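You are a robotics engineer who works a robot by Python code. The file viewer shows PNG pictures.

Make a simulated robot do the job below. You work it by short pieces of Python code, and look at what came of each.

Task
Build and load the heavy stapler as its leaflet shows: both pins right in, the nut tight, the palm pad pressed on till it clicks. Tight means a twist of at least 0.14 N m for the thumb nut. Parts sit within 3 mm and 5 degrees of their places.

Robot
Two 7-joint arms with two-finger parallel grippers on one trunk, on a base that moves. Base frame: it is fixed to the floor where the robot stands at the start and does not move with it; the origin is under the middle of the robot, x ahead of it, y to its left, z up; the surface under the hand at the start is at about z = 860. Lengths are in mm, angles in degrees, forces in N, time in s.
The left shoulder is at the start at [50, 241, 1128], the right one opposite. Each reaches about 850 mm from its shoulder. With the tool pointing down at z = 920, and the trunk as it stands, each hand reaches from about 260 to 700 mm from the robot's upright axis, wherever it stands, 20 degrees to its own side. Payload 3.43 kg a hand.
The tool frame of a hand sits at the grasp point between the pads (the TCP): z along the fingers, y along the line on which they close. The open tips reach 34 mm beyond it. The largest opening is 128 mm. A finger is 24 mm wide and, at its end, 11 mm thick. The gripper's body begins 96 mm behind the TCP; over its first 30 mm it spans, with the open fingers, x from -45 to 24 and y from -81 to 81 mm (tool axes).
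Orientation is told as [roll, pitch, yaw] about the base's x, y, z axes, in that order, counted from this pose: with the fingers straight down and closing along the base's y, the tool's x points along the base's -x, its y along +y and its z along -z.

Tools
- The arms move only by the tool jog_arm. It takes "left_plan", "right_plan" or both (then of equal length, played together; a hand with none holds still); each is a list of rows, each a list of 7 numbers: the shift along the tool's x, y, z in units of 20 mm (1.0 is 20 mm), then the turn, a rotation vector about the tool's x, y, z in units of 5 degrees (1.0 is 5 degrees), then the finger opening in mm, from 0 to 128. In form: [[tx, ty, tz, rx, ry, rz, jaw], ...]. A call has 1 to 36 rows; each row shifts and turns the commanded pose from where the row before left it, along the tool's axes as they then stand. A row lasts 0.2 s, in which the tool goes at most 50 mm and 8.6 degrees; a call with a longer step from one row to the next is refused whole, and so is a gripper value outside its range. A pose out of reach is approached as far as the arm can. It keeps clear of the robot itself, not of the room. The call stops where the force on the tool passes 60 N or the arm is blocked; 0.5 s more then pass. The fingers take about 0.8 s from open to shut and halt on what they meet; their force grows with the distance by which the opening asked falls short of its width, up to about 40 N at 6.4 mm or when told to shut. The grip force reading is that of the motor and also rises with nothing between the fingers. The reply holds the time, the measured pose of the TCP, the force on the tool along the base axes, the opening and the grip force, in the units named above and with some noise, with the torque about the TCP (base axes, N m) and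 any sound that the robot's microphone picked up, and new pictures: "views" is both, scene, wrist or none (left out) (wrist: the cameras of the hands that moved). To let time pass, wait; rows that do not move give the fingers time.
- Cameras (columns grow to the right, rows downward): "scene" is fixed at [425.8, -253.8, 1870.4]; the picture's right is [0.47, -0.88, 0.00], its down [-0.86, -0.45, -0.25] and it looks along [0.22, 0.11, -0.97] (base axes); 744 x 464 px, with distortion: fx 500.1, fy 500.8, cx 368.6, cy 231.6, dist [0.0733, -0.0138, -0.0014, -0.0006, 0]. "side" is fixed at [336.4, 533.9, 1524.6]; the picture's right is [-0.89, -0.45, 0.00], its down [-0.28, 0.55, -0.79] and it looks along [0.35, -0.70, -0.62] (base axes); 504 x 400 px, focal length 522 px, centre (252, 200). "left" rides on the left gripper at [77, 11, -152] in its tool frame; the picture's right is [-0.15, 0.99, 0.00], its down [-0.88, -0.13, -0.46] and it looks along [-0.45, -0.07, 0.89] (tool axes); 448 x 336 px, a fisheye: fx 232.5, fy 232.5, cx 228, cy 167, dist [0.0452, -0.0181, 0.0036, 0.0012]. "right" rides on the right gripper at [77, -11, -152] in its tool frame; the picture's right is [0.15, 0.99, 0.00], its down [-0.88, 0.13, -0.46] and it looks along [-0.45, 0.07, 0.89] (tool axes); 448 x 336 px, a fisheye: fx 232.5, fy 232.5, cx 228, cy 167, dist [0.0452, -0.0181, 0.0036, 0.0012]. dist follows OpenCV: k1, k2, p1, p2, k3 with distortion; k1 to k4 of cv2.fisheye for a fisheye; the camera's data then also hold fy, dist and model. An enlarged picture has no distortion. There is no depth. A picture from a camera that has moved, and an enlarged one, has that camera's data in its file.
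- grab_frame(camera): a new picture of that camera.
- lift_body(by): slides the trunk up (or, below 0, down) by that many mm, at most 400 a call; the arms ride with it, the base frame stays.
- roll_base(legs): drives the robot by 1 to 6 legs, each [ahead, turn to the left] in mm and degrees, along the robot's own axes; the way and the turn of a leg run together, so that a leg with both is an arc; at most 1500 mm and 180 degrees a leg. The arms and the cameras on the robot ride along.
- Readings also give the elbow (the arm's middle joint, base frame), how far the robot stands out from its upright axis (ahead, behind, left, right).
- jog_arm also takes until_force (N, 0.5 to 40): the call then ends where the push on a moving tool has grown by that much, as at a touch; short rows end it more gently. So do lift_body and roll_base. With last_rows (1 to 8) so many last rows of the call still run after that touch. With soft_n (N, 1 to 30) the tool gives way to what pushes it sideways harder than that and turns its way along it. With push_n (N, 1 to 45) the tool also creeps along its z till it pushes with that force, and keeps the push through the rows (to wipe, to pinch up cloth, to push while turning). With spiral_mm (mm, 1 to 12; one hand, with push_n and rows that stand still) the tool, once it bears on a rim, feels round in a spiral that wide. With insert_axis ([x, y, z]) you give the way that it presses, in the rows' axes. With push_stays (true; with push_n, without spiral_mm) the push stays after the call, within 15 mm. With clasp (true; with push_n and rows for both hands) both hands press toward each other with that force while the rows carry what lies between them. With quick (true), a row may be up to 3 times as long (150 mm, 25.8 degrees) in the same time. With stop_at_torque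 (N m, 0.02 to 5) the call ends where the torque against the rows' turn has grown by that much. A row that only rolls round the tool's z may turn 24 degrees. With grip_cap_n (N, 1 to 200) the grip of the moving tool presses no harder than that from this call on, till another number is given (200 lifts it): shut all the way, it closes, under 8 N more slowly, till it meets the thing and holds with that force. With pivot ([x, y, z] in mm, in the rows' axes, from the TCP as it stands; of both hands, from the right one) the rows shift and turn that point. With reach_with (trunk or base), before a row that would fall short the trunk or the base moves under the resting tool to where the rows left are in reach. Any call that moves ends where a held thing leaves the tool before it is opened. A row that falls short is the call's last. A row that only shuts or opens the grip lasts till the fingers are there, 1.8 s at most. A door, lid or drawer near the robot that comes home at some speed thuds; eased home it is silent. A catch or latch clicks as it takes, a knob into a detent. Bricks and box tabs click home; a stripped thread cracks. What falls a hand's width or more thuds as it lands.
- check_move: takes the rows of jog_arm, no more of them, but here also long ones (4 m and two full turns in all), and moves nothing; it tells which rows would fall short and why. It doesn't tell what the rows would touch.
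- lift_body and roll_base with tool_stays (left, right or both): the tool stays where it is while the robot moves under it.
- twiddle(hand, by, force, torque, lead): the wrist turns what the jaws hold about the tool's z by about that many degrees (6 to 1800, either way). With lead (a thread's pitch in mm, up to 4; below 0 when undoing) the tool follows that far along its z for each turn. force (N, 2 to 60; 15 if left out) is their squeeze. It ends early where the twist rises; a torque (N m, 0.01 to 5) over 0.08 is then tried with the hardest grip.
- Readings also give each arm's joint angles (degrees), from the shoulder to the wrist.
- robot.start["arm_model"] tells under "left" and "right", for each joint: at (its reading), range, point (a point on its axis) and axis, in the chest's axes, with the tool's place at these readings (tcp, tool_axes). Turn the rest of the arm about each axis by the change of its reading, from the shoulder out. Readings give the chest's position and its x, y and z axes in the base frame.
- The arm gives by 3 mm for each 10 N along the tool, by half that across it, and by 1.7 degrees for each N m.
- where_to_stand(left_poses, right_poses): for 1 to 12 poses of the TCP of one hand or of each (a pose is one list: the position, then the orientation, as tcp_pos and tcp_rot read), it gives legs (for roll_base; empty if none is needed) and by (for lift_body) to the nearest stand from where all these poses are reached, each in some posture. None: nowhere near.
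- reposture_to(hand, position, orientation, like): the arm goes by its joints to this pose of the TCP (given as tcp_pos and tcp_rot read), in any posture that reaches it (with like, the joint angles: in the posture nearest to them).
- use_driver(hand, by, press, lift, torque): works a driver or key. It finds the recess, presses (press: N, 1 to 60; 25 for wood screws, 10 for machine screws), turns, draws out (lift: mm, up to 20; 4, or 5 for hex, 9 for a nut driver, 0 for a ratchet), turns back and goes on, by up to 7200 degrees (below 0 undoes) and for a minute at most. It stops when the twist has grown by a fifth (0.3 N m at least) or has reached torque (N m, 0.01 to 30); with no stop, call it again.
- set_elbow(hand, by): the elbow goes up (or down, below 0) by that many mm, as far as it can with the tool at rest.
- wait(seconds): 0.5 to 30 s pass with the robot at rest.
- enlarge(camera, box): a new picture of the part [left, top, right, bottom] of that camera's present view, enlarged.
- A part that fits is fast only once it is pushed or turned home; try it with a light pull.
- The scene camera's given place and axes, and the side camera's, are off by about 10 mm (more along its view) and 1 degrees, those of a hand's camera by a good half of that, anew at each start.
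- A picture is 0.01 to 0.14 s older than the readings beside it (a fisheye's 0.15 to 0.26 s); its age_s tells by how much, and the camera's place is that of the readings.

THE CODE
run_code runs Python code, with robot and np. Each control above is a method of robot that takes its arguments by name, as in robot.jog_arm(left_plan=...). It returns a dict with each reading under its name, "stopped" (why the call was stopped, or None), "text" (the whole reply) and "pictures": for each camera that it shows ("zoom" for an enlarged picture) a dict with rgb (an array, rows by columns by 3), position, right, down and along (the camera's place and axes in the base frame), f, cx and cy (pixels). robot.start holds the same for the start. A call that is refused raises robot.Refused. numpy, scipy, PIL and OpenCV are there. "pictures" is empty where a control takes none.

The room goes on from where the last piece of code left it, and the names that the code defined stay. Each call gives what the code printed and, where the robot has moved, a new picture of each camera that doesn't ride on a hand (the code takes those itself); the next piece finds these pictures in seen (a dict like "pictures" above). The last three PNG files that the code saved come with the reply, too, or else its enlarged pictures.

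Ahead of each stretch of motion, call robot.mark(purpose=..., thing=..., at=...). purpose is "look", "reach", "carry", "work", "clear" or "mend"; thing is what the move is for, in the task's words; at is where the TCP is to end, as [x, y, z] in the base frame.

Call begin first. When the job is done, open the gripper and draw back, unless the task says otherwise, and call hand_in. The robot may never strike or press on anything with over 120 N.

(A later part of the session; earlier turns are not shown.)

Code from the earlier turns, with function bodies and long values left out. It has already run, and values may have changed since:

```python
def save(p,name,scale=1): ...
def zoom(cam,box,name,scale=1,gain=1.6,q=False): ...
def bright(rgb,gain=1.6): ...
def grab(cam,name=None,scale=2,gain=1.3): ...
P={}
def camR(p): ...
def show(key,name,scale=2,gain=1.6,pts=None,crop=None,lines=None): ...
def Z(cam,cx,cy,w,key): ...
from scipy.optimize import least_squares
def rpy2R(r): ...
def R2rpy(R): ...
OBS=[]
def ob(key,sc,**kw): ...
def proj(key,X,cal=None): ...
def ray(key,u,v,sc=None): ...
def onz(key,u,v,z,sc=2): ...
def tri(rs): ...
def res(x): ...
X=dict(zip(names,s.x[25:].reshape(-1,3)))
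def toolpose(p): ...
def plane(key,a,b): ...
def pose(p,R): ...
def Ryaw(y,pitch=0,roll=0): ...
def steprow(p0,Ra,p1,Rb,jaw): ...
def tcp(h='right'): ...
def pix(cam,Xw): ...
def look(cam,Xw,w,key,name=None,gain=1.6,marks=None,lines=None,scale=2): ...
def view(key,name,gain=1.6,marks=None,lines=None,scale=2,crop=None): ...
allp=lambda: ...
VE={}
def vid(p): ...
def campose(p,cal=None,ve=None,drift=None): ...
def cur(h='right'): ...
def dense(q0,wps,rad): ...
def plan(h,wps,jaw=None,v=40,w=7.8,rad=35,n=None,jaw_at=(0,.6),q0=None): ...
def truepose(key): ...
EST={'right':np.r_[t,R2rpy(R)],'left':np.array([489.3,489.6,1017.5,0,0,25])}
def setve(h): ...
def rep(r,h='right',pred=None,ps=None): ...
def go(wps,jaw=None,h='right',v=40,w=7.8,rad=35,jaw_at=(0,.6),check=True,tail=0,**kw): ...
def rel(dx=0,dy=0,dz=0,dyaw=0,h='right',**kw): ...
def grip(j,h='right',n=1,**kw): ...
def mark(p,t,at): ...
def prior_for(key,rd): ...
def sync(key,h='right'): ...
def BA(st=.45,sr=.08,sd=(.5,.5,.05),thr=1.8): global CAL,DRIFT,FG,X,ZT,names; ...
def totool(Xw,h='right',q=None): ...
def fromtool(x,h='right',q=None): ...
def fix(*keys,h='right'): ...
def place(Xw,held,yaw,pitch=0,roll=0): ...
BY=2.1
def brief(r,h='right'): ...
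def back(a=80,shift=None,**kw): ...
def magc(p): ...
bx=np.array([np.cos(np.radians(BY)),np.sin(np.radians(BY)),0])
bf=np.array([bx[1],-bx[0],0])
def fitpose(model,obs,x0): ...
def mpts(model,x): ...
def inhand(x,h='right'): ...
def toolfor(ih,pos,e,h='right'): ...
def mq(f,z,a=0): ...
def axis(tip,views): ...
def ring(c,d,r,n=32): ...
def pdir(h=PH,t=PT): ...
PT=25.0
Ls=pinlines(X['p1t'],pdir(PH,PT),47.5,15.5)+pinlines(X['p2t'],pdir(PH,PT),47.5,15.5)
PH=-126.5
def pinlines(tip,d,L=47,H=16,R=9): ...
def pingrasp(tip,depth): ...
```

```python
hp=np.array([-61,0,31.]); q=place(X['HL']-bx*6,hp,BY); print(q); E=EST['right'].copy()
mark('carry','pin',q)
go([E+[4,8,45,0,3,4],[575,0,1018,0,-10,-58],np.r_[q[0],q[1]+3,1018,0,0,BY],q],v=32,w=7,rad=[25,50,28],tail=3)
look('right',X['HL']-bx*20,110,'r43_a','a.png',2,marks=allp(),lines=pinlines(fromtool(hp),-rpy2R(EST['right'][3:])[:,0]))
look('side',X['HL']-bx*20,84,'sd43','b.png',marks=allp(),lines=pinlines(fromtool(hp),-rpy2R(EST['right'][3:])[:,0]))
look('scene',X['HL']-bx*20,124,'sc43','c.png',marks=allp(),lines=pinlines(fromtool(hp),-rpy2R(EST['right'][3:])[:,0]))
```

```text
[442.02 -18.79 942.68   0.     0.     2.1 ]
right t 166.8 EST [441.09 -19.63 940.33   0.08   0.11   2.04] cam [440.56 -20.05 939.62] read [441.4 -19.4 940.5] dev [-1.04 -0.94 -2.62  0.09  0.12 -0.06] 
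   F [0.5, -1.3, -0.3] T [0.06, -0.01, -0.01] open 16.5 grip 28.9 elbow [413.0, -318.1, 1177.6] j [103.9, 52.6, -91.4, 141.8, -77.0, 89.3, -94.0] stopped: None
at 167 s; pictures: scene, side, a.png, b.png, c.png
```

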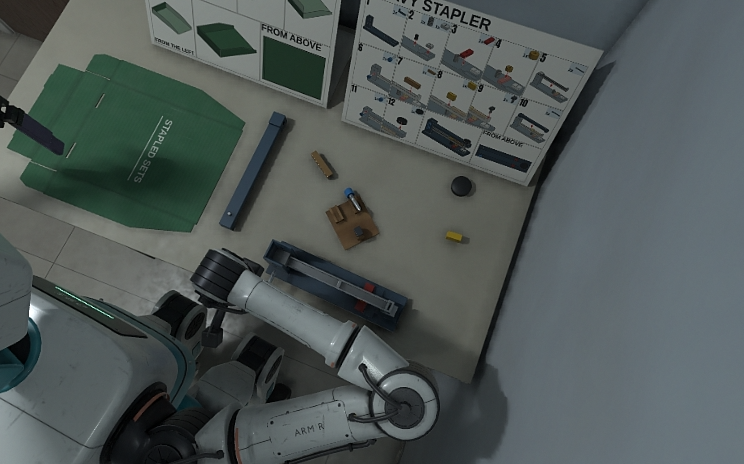

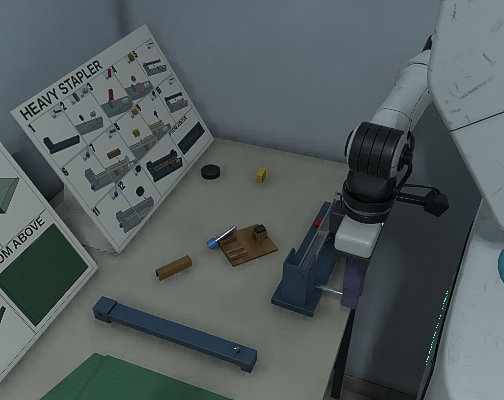

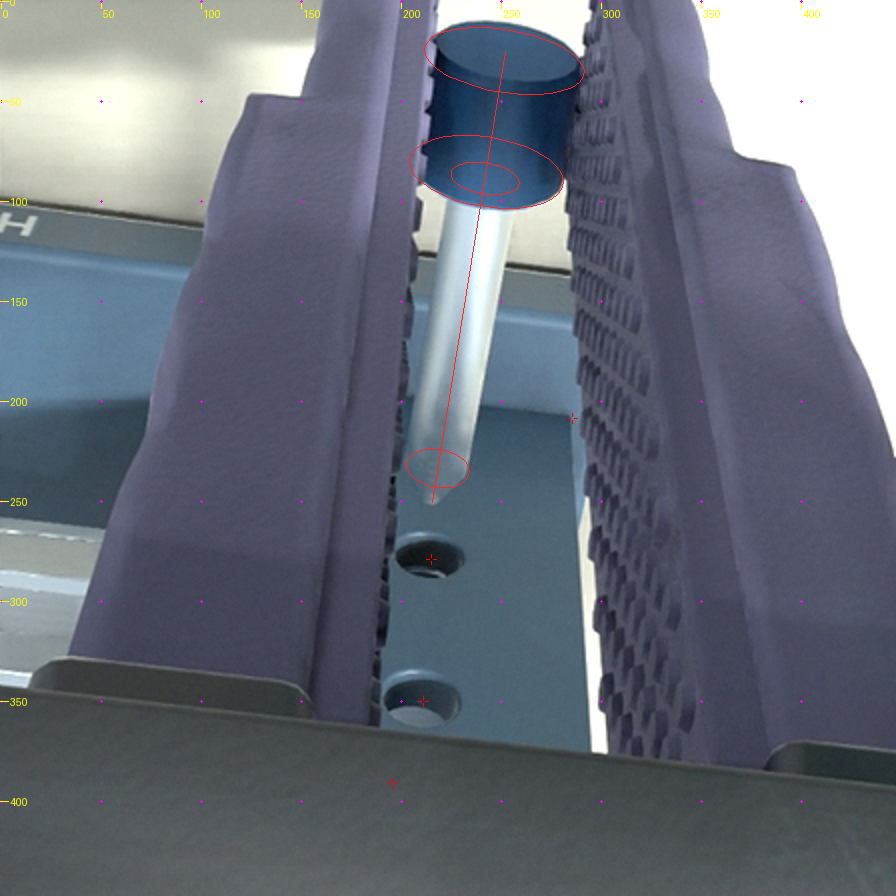

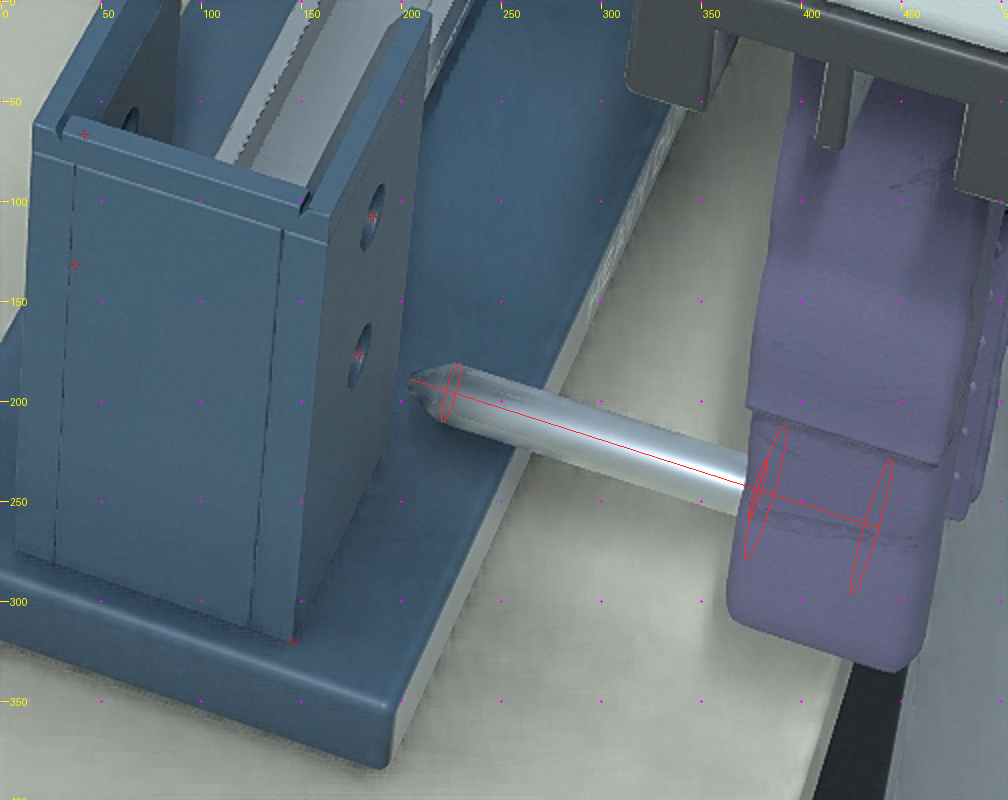

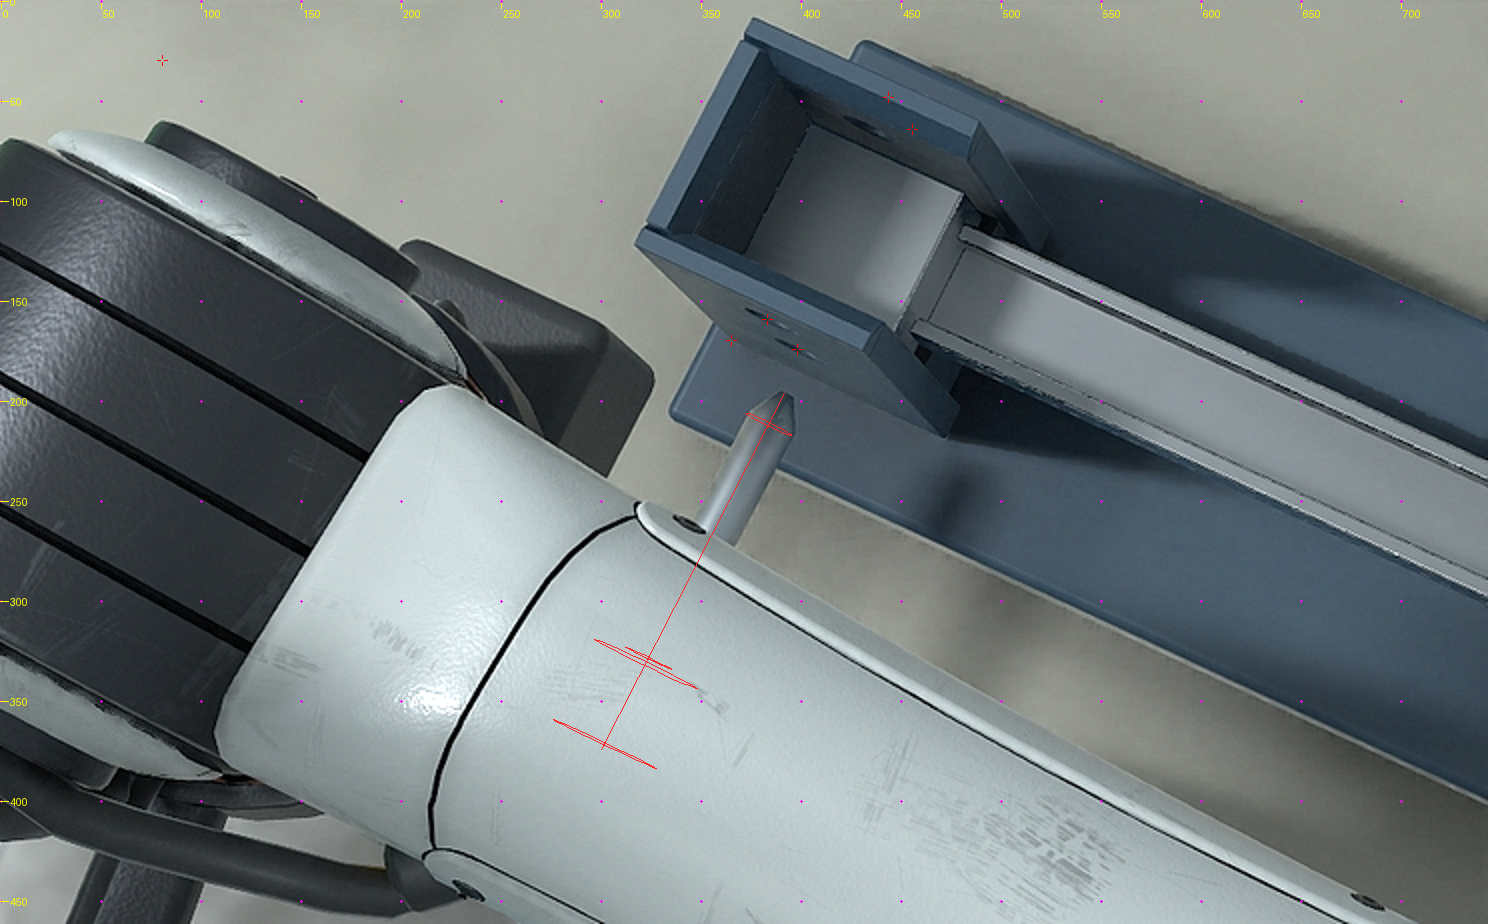

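```python
ob('r43_a',2,HL=(430,556),HU=(422,699),TB=(571,416)); ob('sd43',2,HL=(360,356),HU=(372,217)); fix('r43_a')
tip=tri([ray('sd43',410,384,2),ray('sc43',787,395,2),ray('r43_a',432,501,2)])
hl=tri([ray('sd43',360,356,2),ray('sc43',797,350,2),ray('r43_a',430,556,2)])
print(tip,totool(tip),hl,X['HL'])
d=axis(tip,[('sd43',(745,486),(410,384)),('sc43',(719,531),(787,395)),('r43_a',(481,208),(432,501))])
E=EST['right'].copy(); dv=hl-tip; lat=dv-bx*(dv@bx); print(lat,dv@bx)
hp=totool(tip)
mark('work','pin',place(hl+bx*47,hp,BY))
r=go([place(hl-bx*2.5,hp,BY,-.3),place(hl+bx*14,hp,BY,-.3)],v=3,rad=2,until_force=5,tail=1)
look('right',X['HL']-bx*10,110,'r44_a','a.png',2,marks=allp())
look('side',X['HL']-bx*10,84,'sd44','b.png',marks=allp(),lines=[[hl-60*bx,hl+40*bx]])
```

```text
fix [ 0.31  0.22  0.13  0.   -0.01  0.  ] res 0.21720566497992877
EST [441.39 -19.41 940.46   0.08   0.1    2.05]
[502.18 -17.39 908.55] [-60.88  -0.21  31.8 ] [508.93 -16.27 911.54] [508.97 -16.34 911.68]
[-0.1  -0.44  0.5 ] heading -177.61124882466888 tilt 0.7435222413336687
[-0.03  0.87  2.99] 6.791146727120246
right t 169.0 EST [461.9  -17.54 942.87   0.05  -0.35   2.11] cam [461.58 -16.82 942.9 ] read [462.2 -17.7 942.5] dev [-0.02  0.53 -0.33  0.08 -0.08  0.02] 
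   F [-0.6, 0.3, -1.7] T [0.0, 0.14, 0.01] open 16.5 grip 29.2 elbow [412.8, -315.7, 1178.4] j [104.6, 51.6, -92.4, 138.1, -77.6, 89.3, -96.9] stopped: None
at 169 s; pictures: scene, side, a.png, b.png
```

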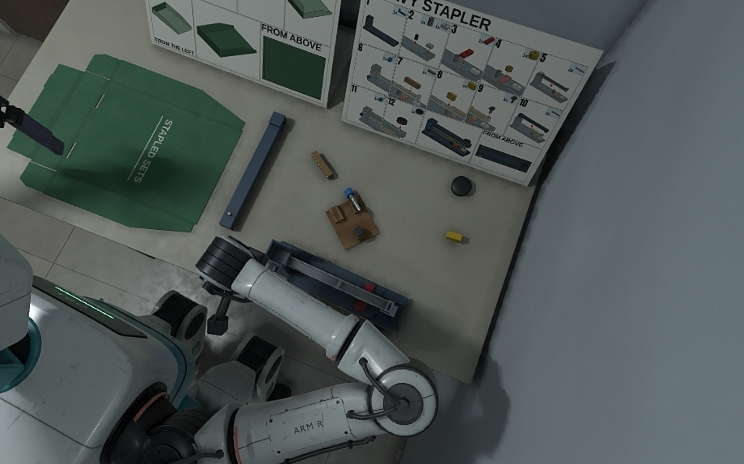

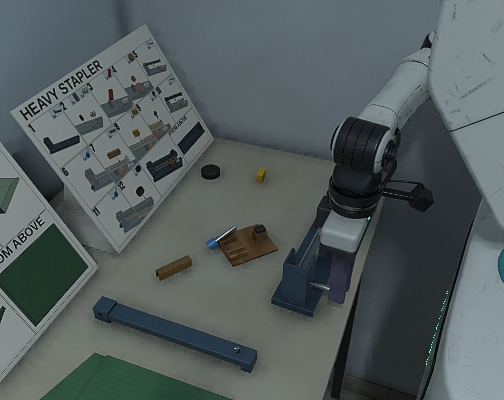

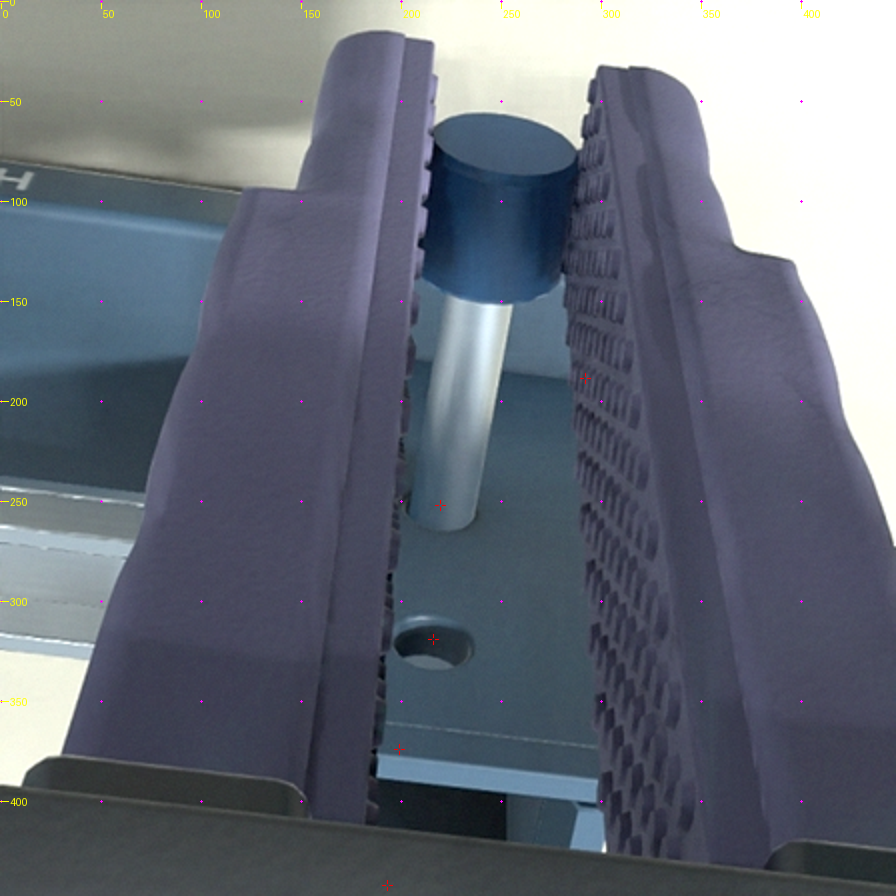

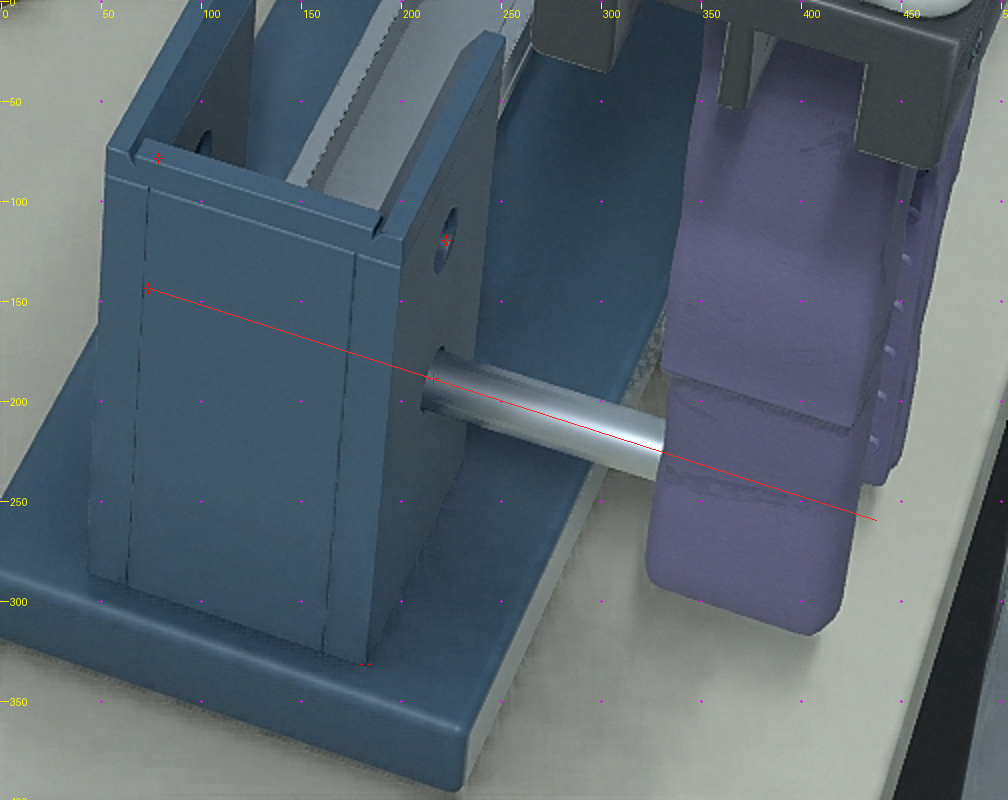

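```python
E=EST['right'].copy(); adj=np.array([0,-.4,-.5])
r=go([E+np.r_[bx*5+adj,0,0,0],E+np.r_[bx*34.5+adj,0,0,0]],v=3,rad=2,until_force=6,tail=1)
print('tip depth',(fromtool(hp)-hl)@bx)
look('right',X['HL']-bx*10,110,'r45_a','a.png',2,marks=allp())
look('side',X['HL']+bx*10,84,'sd45','b.png',marks=allp(),lines=[[hl-60*bx,hl+47*bx]])
```

```text
right t 172.2 EST [495.38 -16.17 942.46   0.02  -0.43   2.13] cam [495.77 -16.14 942.61] read [495.  -16.2 942.3] dev None 
   F [-4.5, -0.1, -2.3] T [0.04, 0.07, -0.02] open 16.5 grip 28.9 elbow [424.4, -308.4, 1171.8] j [103.2, 49.9, -92.6, 131.3, -79.1, 89.9, -101.9] stopped: None
tip depth 47.577015150544916
at 172 s; pictures: scene, side, a.png, b.png
```

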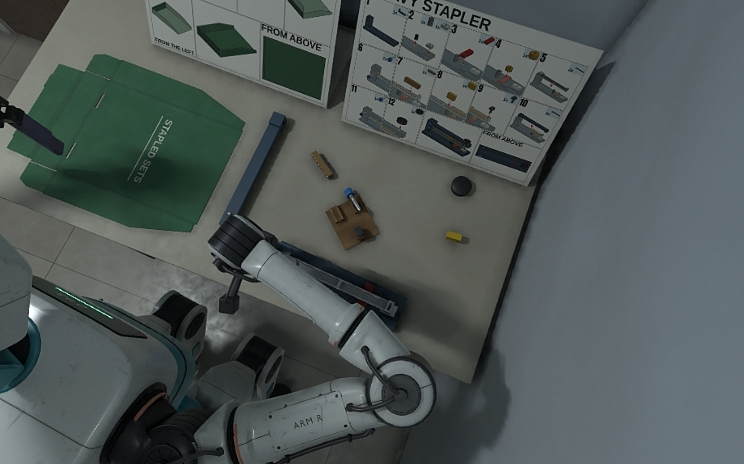

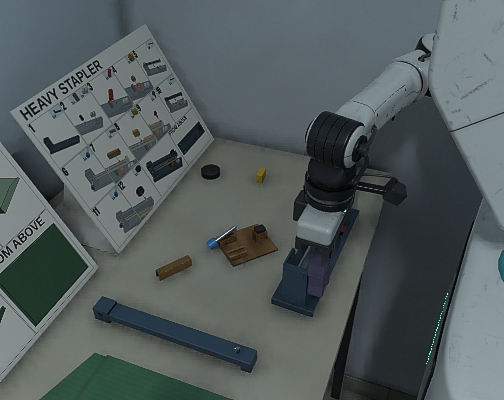

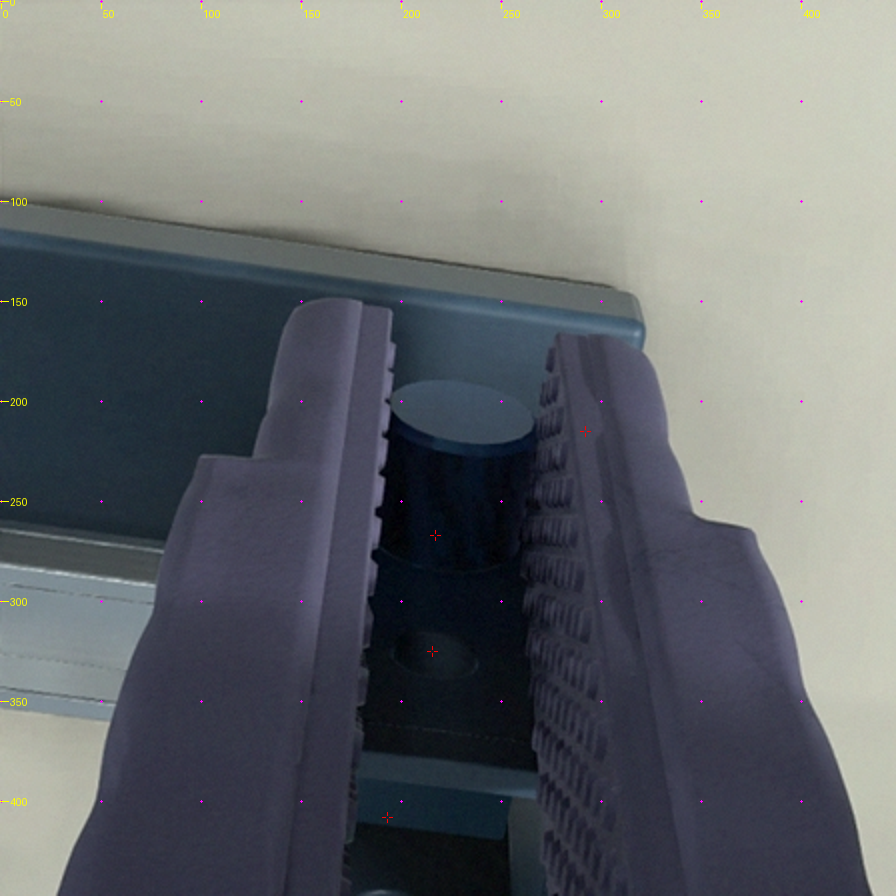

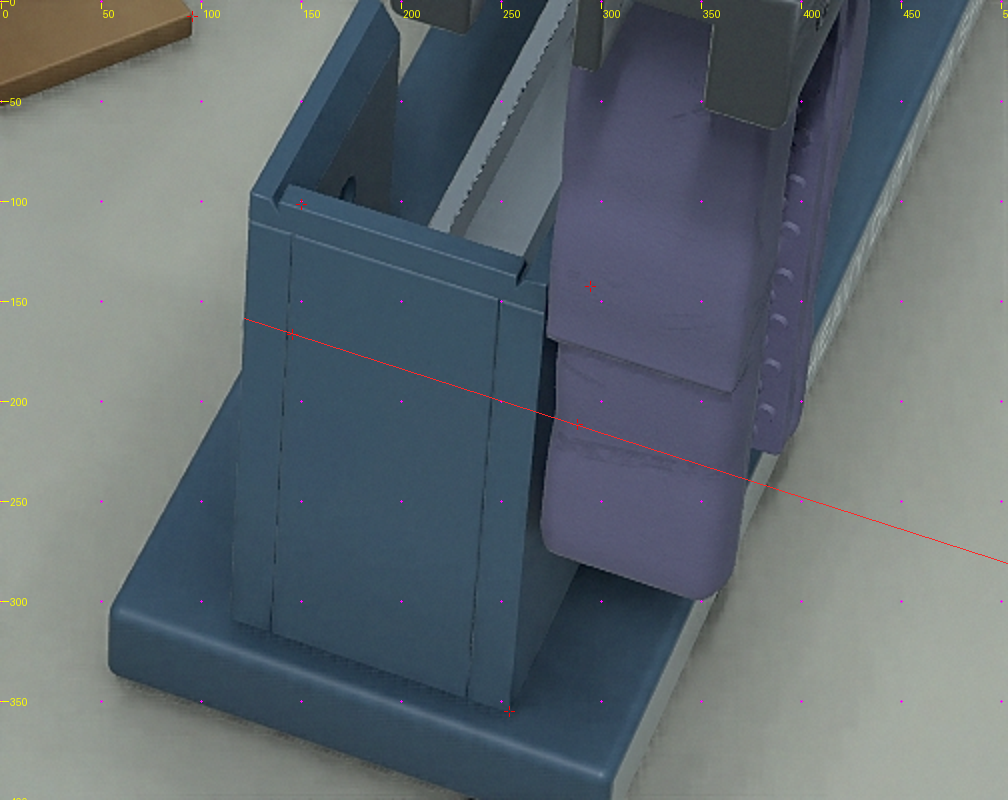

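```python
print(proj('sd45',X['TB'])*2+1)
r=robot.jog_arm(right_plan=[[-.4/20,0,.15/20,0,0,0,0]]*2+[[0]*7]*2); brief(r)
look('side',X['HL']+bx*10,84,'sd46','a.png',marks=allp())
r=robot.jog_arm(right_plan=[[.7/20,0,0,0,0,0,0]]*4+[[0]*7]*3); rep(r)
print('tip depth',(fromtool(hp)-hl)@bx)
look('side',X['HL']+bx*10,84,'sd47','b.png',marks=allp())
look('right',X['HL']-bx*8,76,'r47_a','c.png',5,marks=allp())
```

```text
[509.51 711.11]
173.1 [495.1, -16.2, 942.3] [-0.1, -0.2, 2.2] F [-6.8, -1.0, -3.2] T [-0.03, 0.12, 0.01] 16.5 28.9 None []
right t 174.6 EST [495.26 -16.76 942.61   0.08  -0.52   2.21] cam [495.52 -16.92 942.93] read [495.  -16.6 942.3] dev None 
   F [-1.9, -0.3, -2.9] T [0.02, 0.02, -0.02] open 16.5 grip 29.1 elbow [421.1, -311.4, 1173.6] j [103.1, 50.2, -92.5, 131.5, -79.2, 89.9, -101.9] stopped: None
tip depth 47.476192663243545
at 175 s; pictures: scene, side, a.png, b.png, c.png
```

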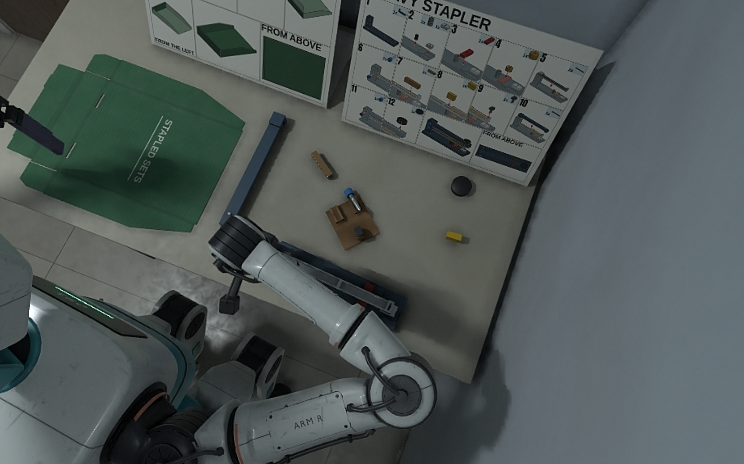

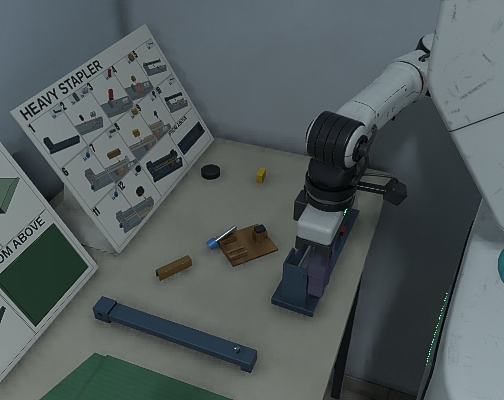

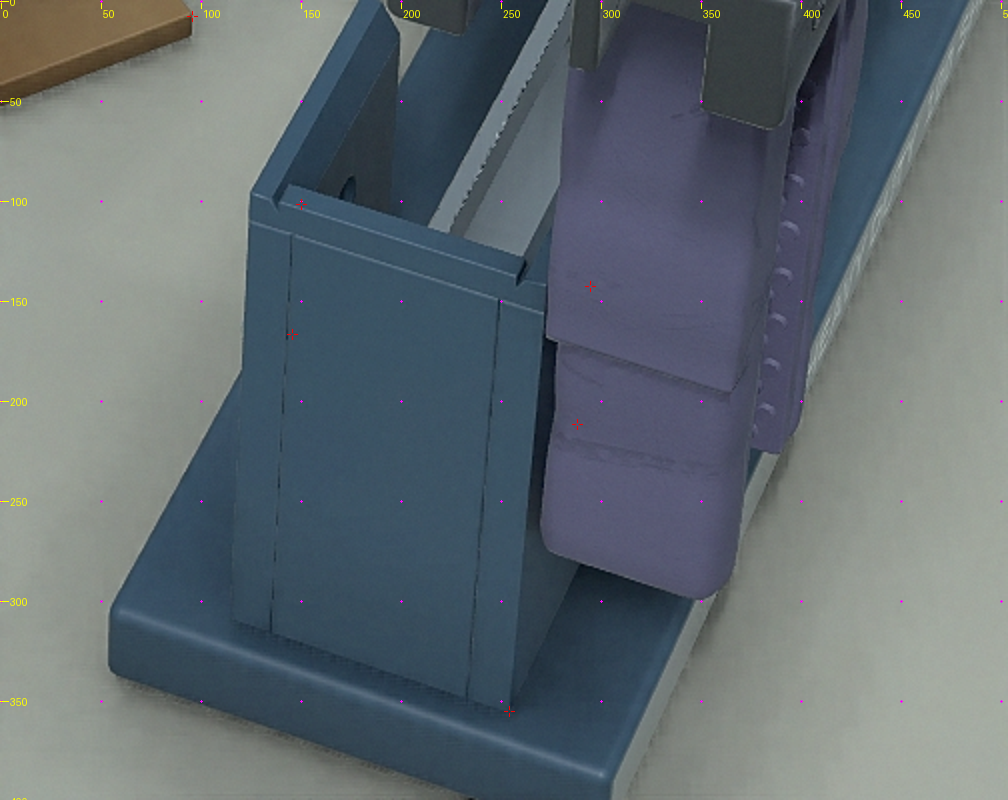

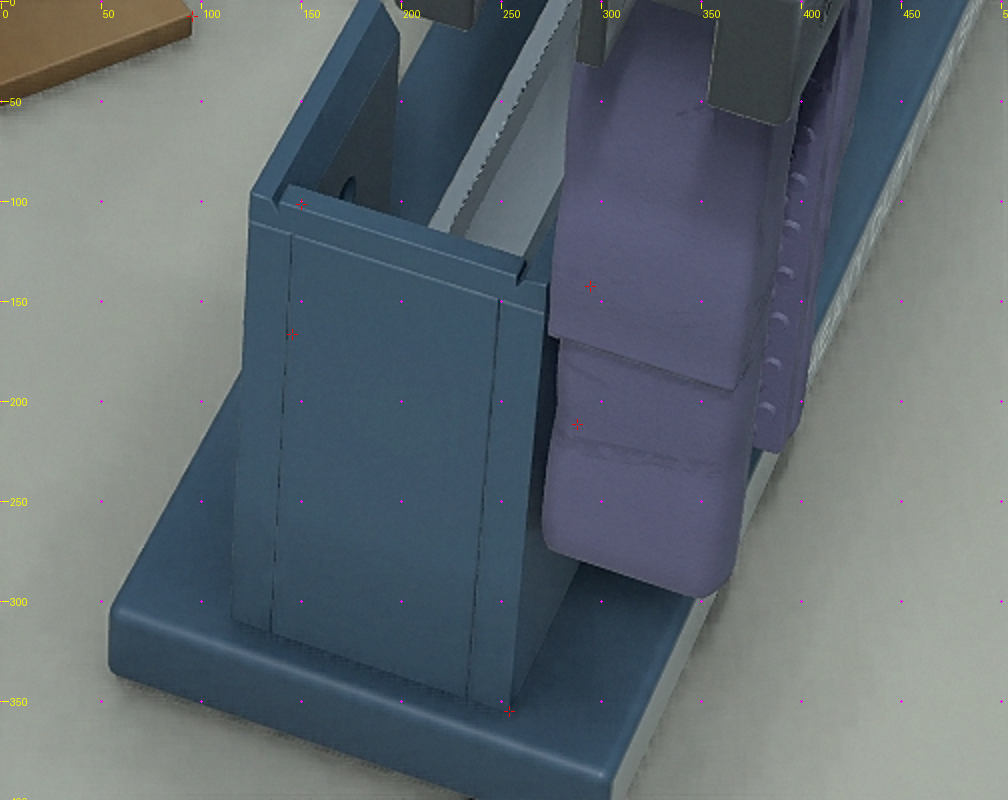

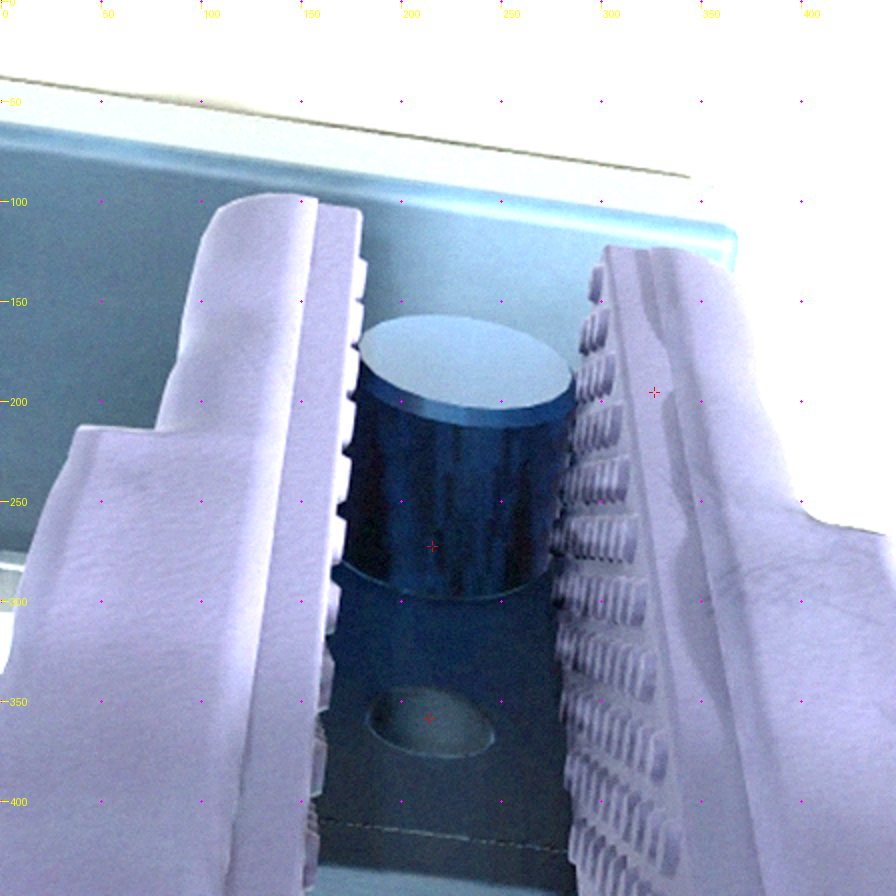

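```python
r=robot.jog_arm(right_plan=[[.7/20,0,.2/20,0,0,0,0]]*4+[[0]*7]*3); rep(r)
print('tip depth',(fromtool(hp)-hl)@bx)
look('side',X['HL']+bx*10,84,'sd48','b.png',marks=allp())
look('right',X['HL']-bx*8,76,'r48_a','c.png',5,marks=allp())
```

```text
right t 176.1 EST [490.78 -16.3  943.45   0.08  -0.63   2.16] cam [490.76 -15.8  943.81] read [490.8 -16.8 943.1] dev None 
   F [-0.1, -0.2, 0.3] T [0.0, 0.02, 0.03] open 16.5 grip 29.0 elbow [420.0, -309.3, 1175.0] j [103.2, 50.3, -92.4, 132.4, -79.2, 89.9, -101.2] stopped: None
tip depth 43.08184796310631
at 176 s; pictures: scene, side, b.png, c.png
```

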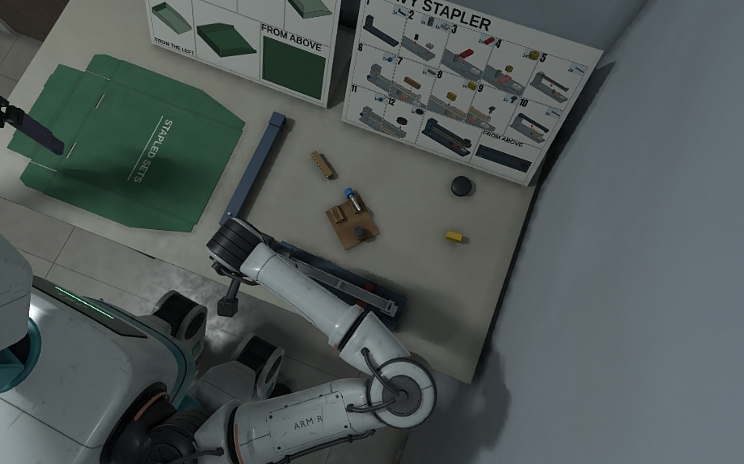

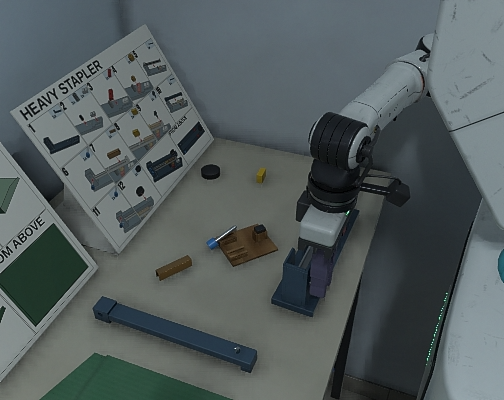

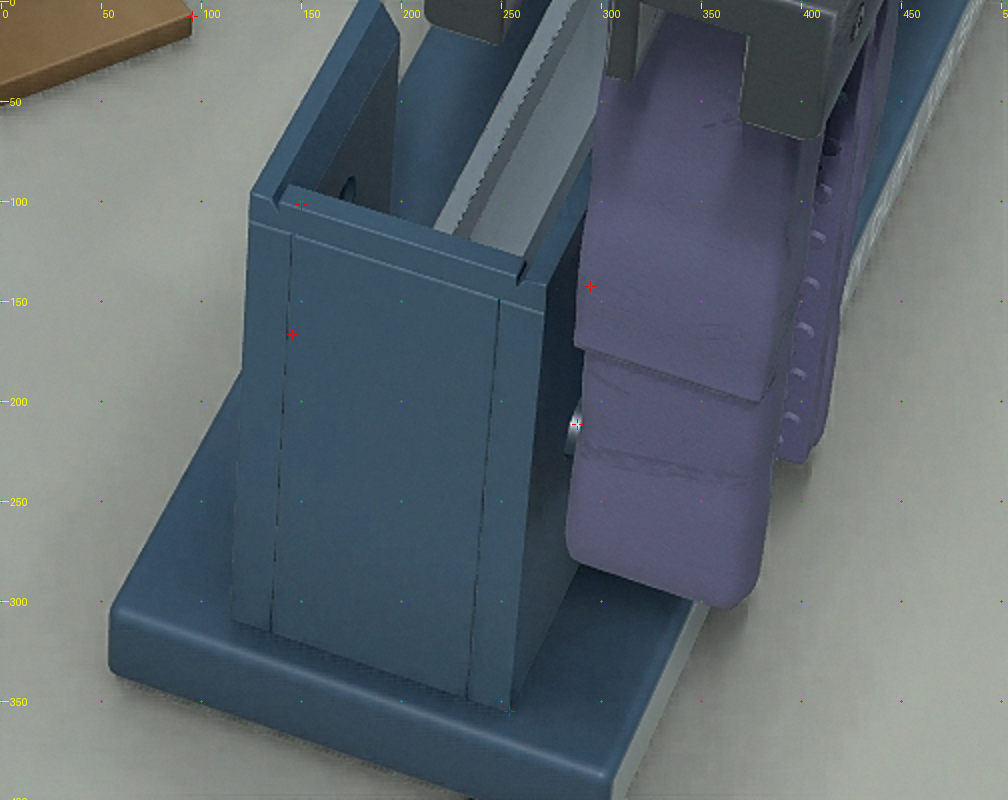

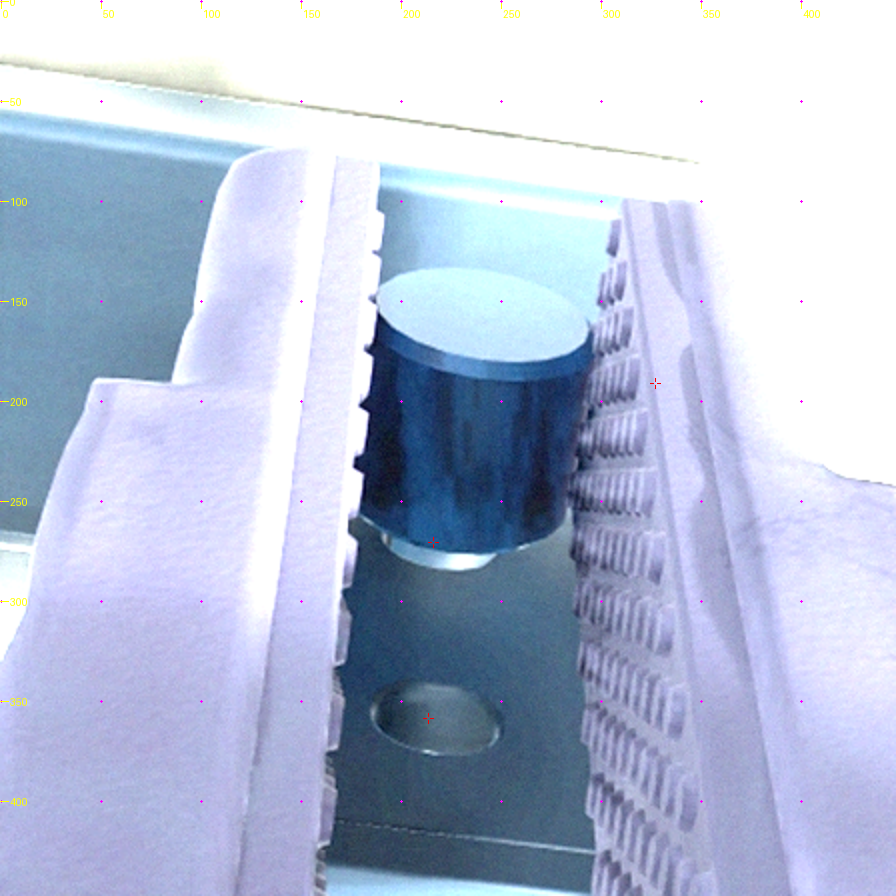

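```python
def circ_overlay(key,name,gaps,gain=5):
    Ls=[ring(X['HU'],bx,4.6),ring(hl,bx,4.6)]
    for g_ in gaps: Ls+=[ring(hl-bx*(g_+1),bx,9),ring(hl-bx*(g_+16),bx,8)]
    view(key,name,gain,lines=Ls,scale=4,crop=(150,120,330,400))
for k,u,v,hu in [('r47_a',466,362,(431,722)),('r48_a',484,314,(436,719))]:
    OBS[:]=[o for o in OBS if o[0]!=k]
    v_=vid(P[k]); e0=VE[v_].copy()
    def res(e):
        VE[v_]=e; return np.r_[proj(k,X['HU'])-(np.array(hu)/2-.5),(e-e0)/np.array([.5,.5,.3,.08,.08,.1])]
    VE[v_]=least_squares(res,e0).x; print(VE[v_]-e0)
    p=onz(k,u,v,hl[2]); print(k,(p-hl)@bx,(p-hl)@bf)
circ_overlay('r47_a','a.png',[0]); circ_overlay('r48_a','b.png',[4.4])
z=zoom('scene',[474,138,504,160],'c.png',1.6,2.2)
```

```text
[-0.22 -0.11 -0.05 -0.    0.   -0.  ]
r47_a -15.746061104249872 -0.05022221327661882
[ 0.04 -0.47 -0.01 -0.    0.   -0.01]
r48_a -19.58011045266377 -0.45802850375431464
c.png (462, 744, 3) 7989.0 -1539.4 1539.2
at 176 s; pictures: a.png, b.png, c.png
```

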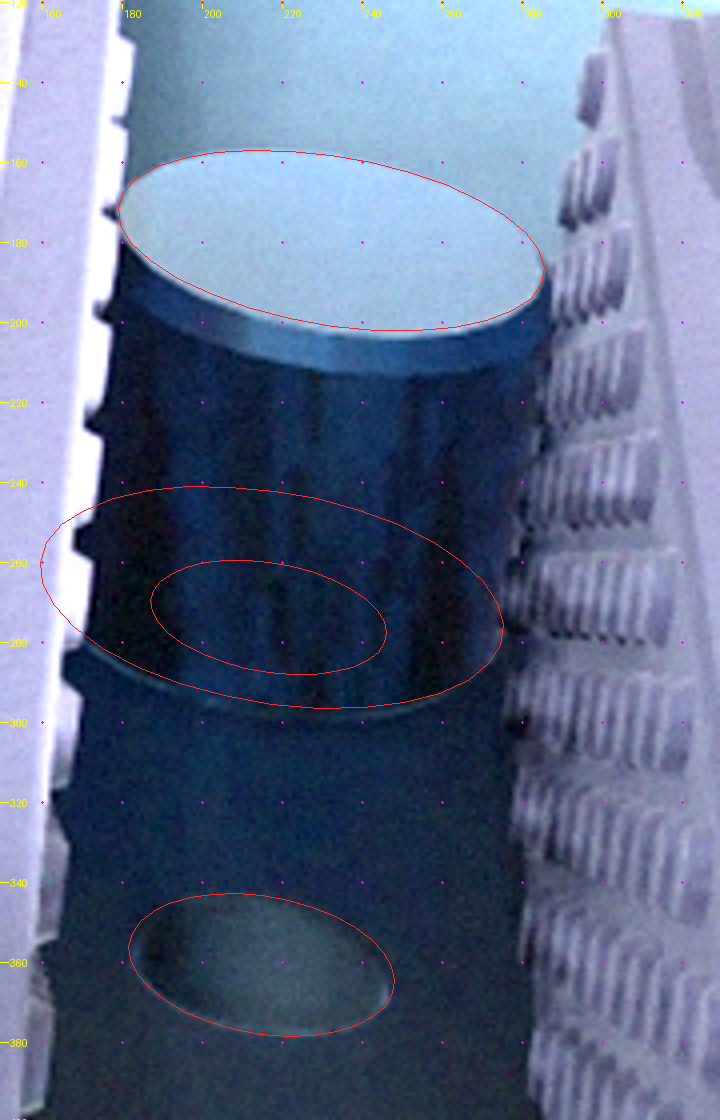

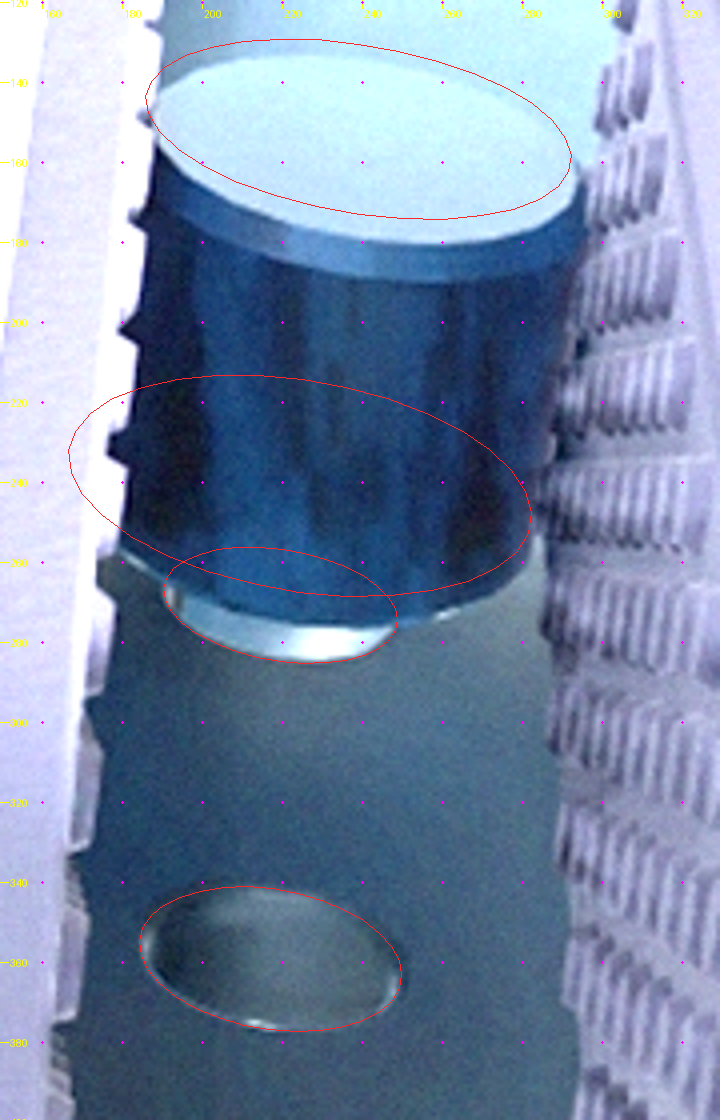

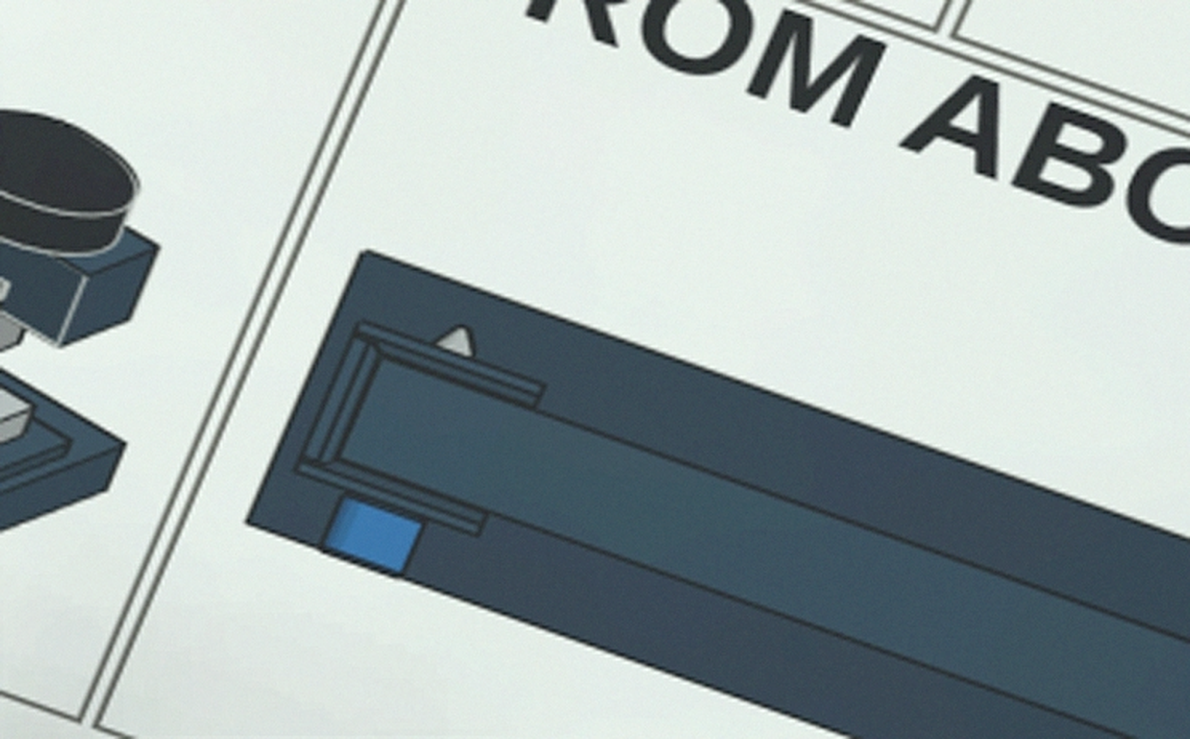

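```python
r=robot.jog_arm(right_plan=[[-1.5/20,0,0,0,0,0,0]]*5+[[0]*7]*2); brief(r)
for i in range(4):
    if r['right_wrist_force'][0]<-12 or r['right_tcp_pos'][0]>497.5: break
    r=robot.jog_arm(right_plan=[[-.6/20,0,0.1/20,0,0,0,0]]*2+[[0]*7]*2); brief(r)
rep(r); print(r['text'])
print('tip depth',(fromtool(hp)-hl)@bx)
look('side',X['HL']+bx*10,84,'sd49','b.png',marks=allp())
look('right',X['HL']-bx*8,76,'r49_a','c.png',5,marks=allp())
```

```text
177.6 [495.9, -17.5, 942.7] [0.0, -0.1, 2.3] F [-8.2, -1.3, 0.4] T [-0.02, 0.14, 0.0] 16.5 29.0 None []
178.5 [496.3, -18.3, 942.7] [0.1, 0.0, 2.3] F [-9.6, 1.1, -1.3] T [0.06, 0.23, 0.02] 16.5 28.7 None []
179.4 [497.9, -16.3, 941.6] [0.1, 0.0, 2.3] F [-9.2, 2.2, -1.2] T [0.02, 0.25, -0.02] 16.5 29.9 None []
right t 179.4 EST [497.82 -15.75 942.16   0.13   0.04   2.35] cam [497.74 -15.21 942.72] read [497.9 -16.3 941.6] dev None 
   F [-9.2, 2.2, -1.2] T [0.02, 0.25, -0.02] open 16.5 grip 29.9 elbow [423.1, -309.9, 1172.9] j [102.7, 49.8, -92.4, 130.3, -78.8, 90.2, -102.9] stopped: None
clock: 179.4
left_tcp_pos: [488.1, 488.2, 1018.8]
left_tcp_rot: [-0.3, 0.0, 25.0]
left_wrist_force: [0.9, -0.1, -0.1]
left_mean force: [0.56, -0.24, 0.06]
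left_torque: [-0.02, -0.02, -0.03]
left_opening: 127.8
left_finger_force: 0.1
left_joint angles: [128.1, 79.5, -102.9, 127.5, -69.1, 105.0, -104.0]
left_elbow: [292.8, 701.8, 1169.6]
right_tcp_pos: [497.9, -16.3, 941.6]
right_tcp_rot: [0.1, 0.0, 2.3]
right_wrist_force: [-9.2, 2.2, -1.2]
right_mean force: [-8.7, 1.75, -1.68]
right_torque: [0.02, 0.25, -0.02]
right_opening: 16.5
right_finger_force: 29.9
right_joint angles: [102.7, 49.8, -92.4, 130.3, -78.8, 90.2, -102.9]
right_elbow: [423.1, -309.9, 1172.9]
right joints allow a turn about the tool's z of: [280.0, -70.0]
trunk travel left (down, up): [-298.0, 103.0]
robot x, y, heading: [171.4, 158.7, -1.0]
stands out: [375.0, 280.0, 607.0, 525.0]
chest position: [171.4, 161.3, 1127.1]
chest axes: [[0.9999, -0.017, 0.0008], [0.017, 0.9999, -0.0001], [-0.0008, 0.0001, 1.0]]
tip depth 49.76551204149313
at 179 s; pictures: scene, side, b.png, c.png
```

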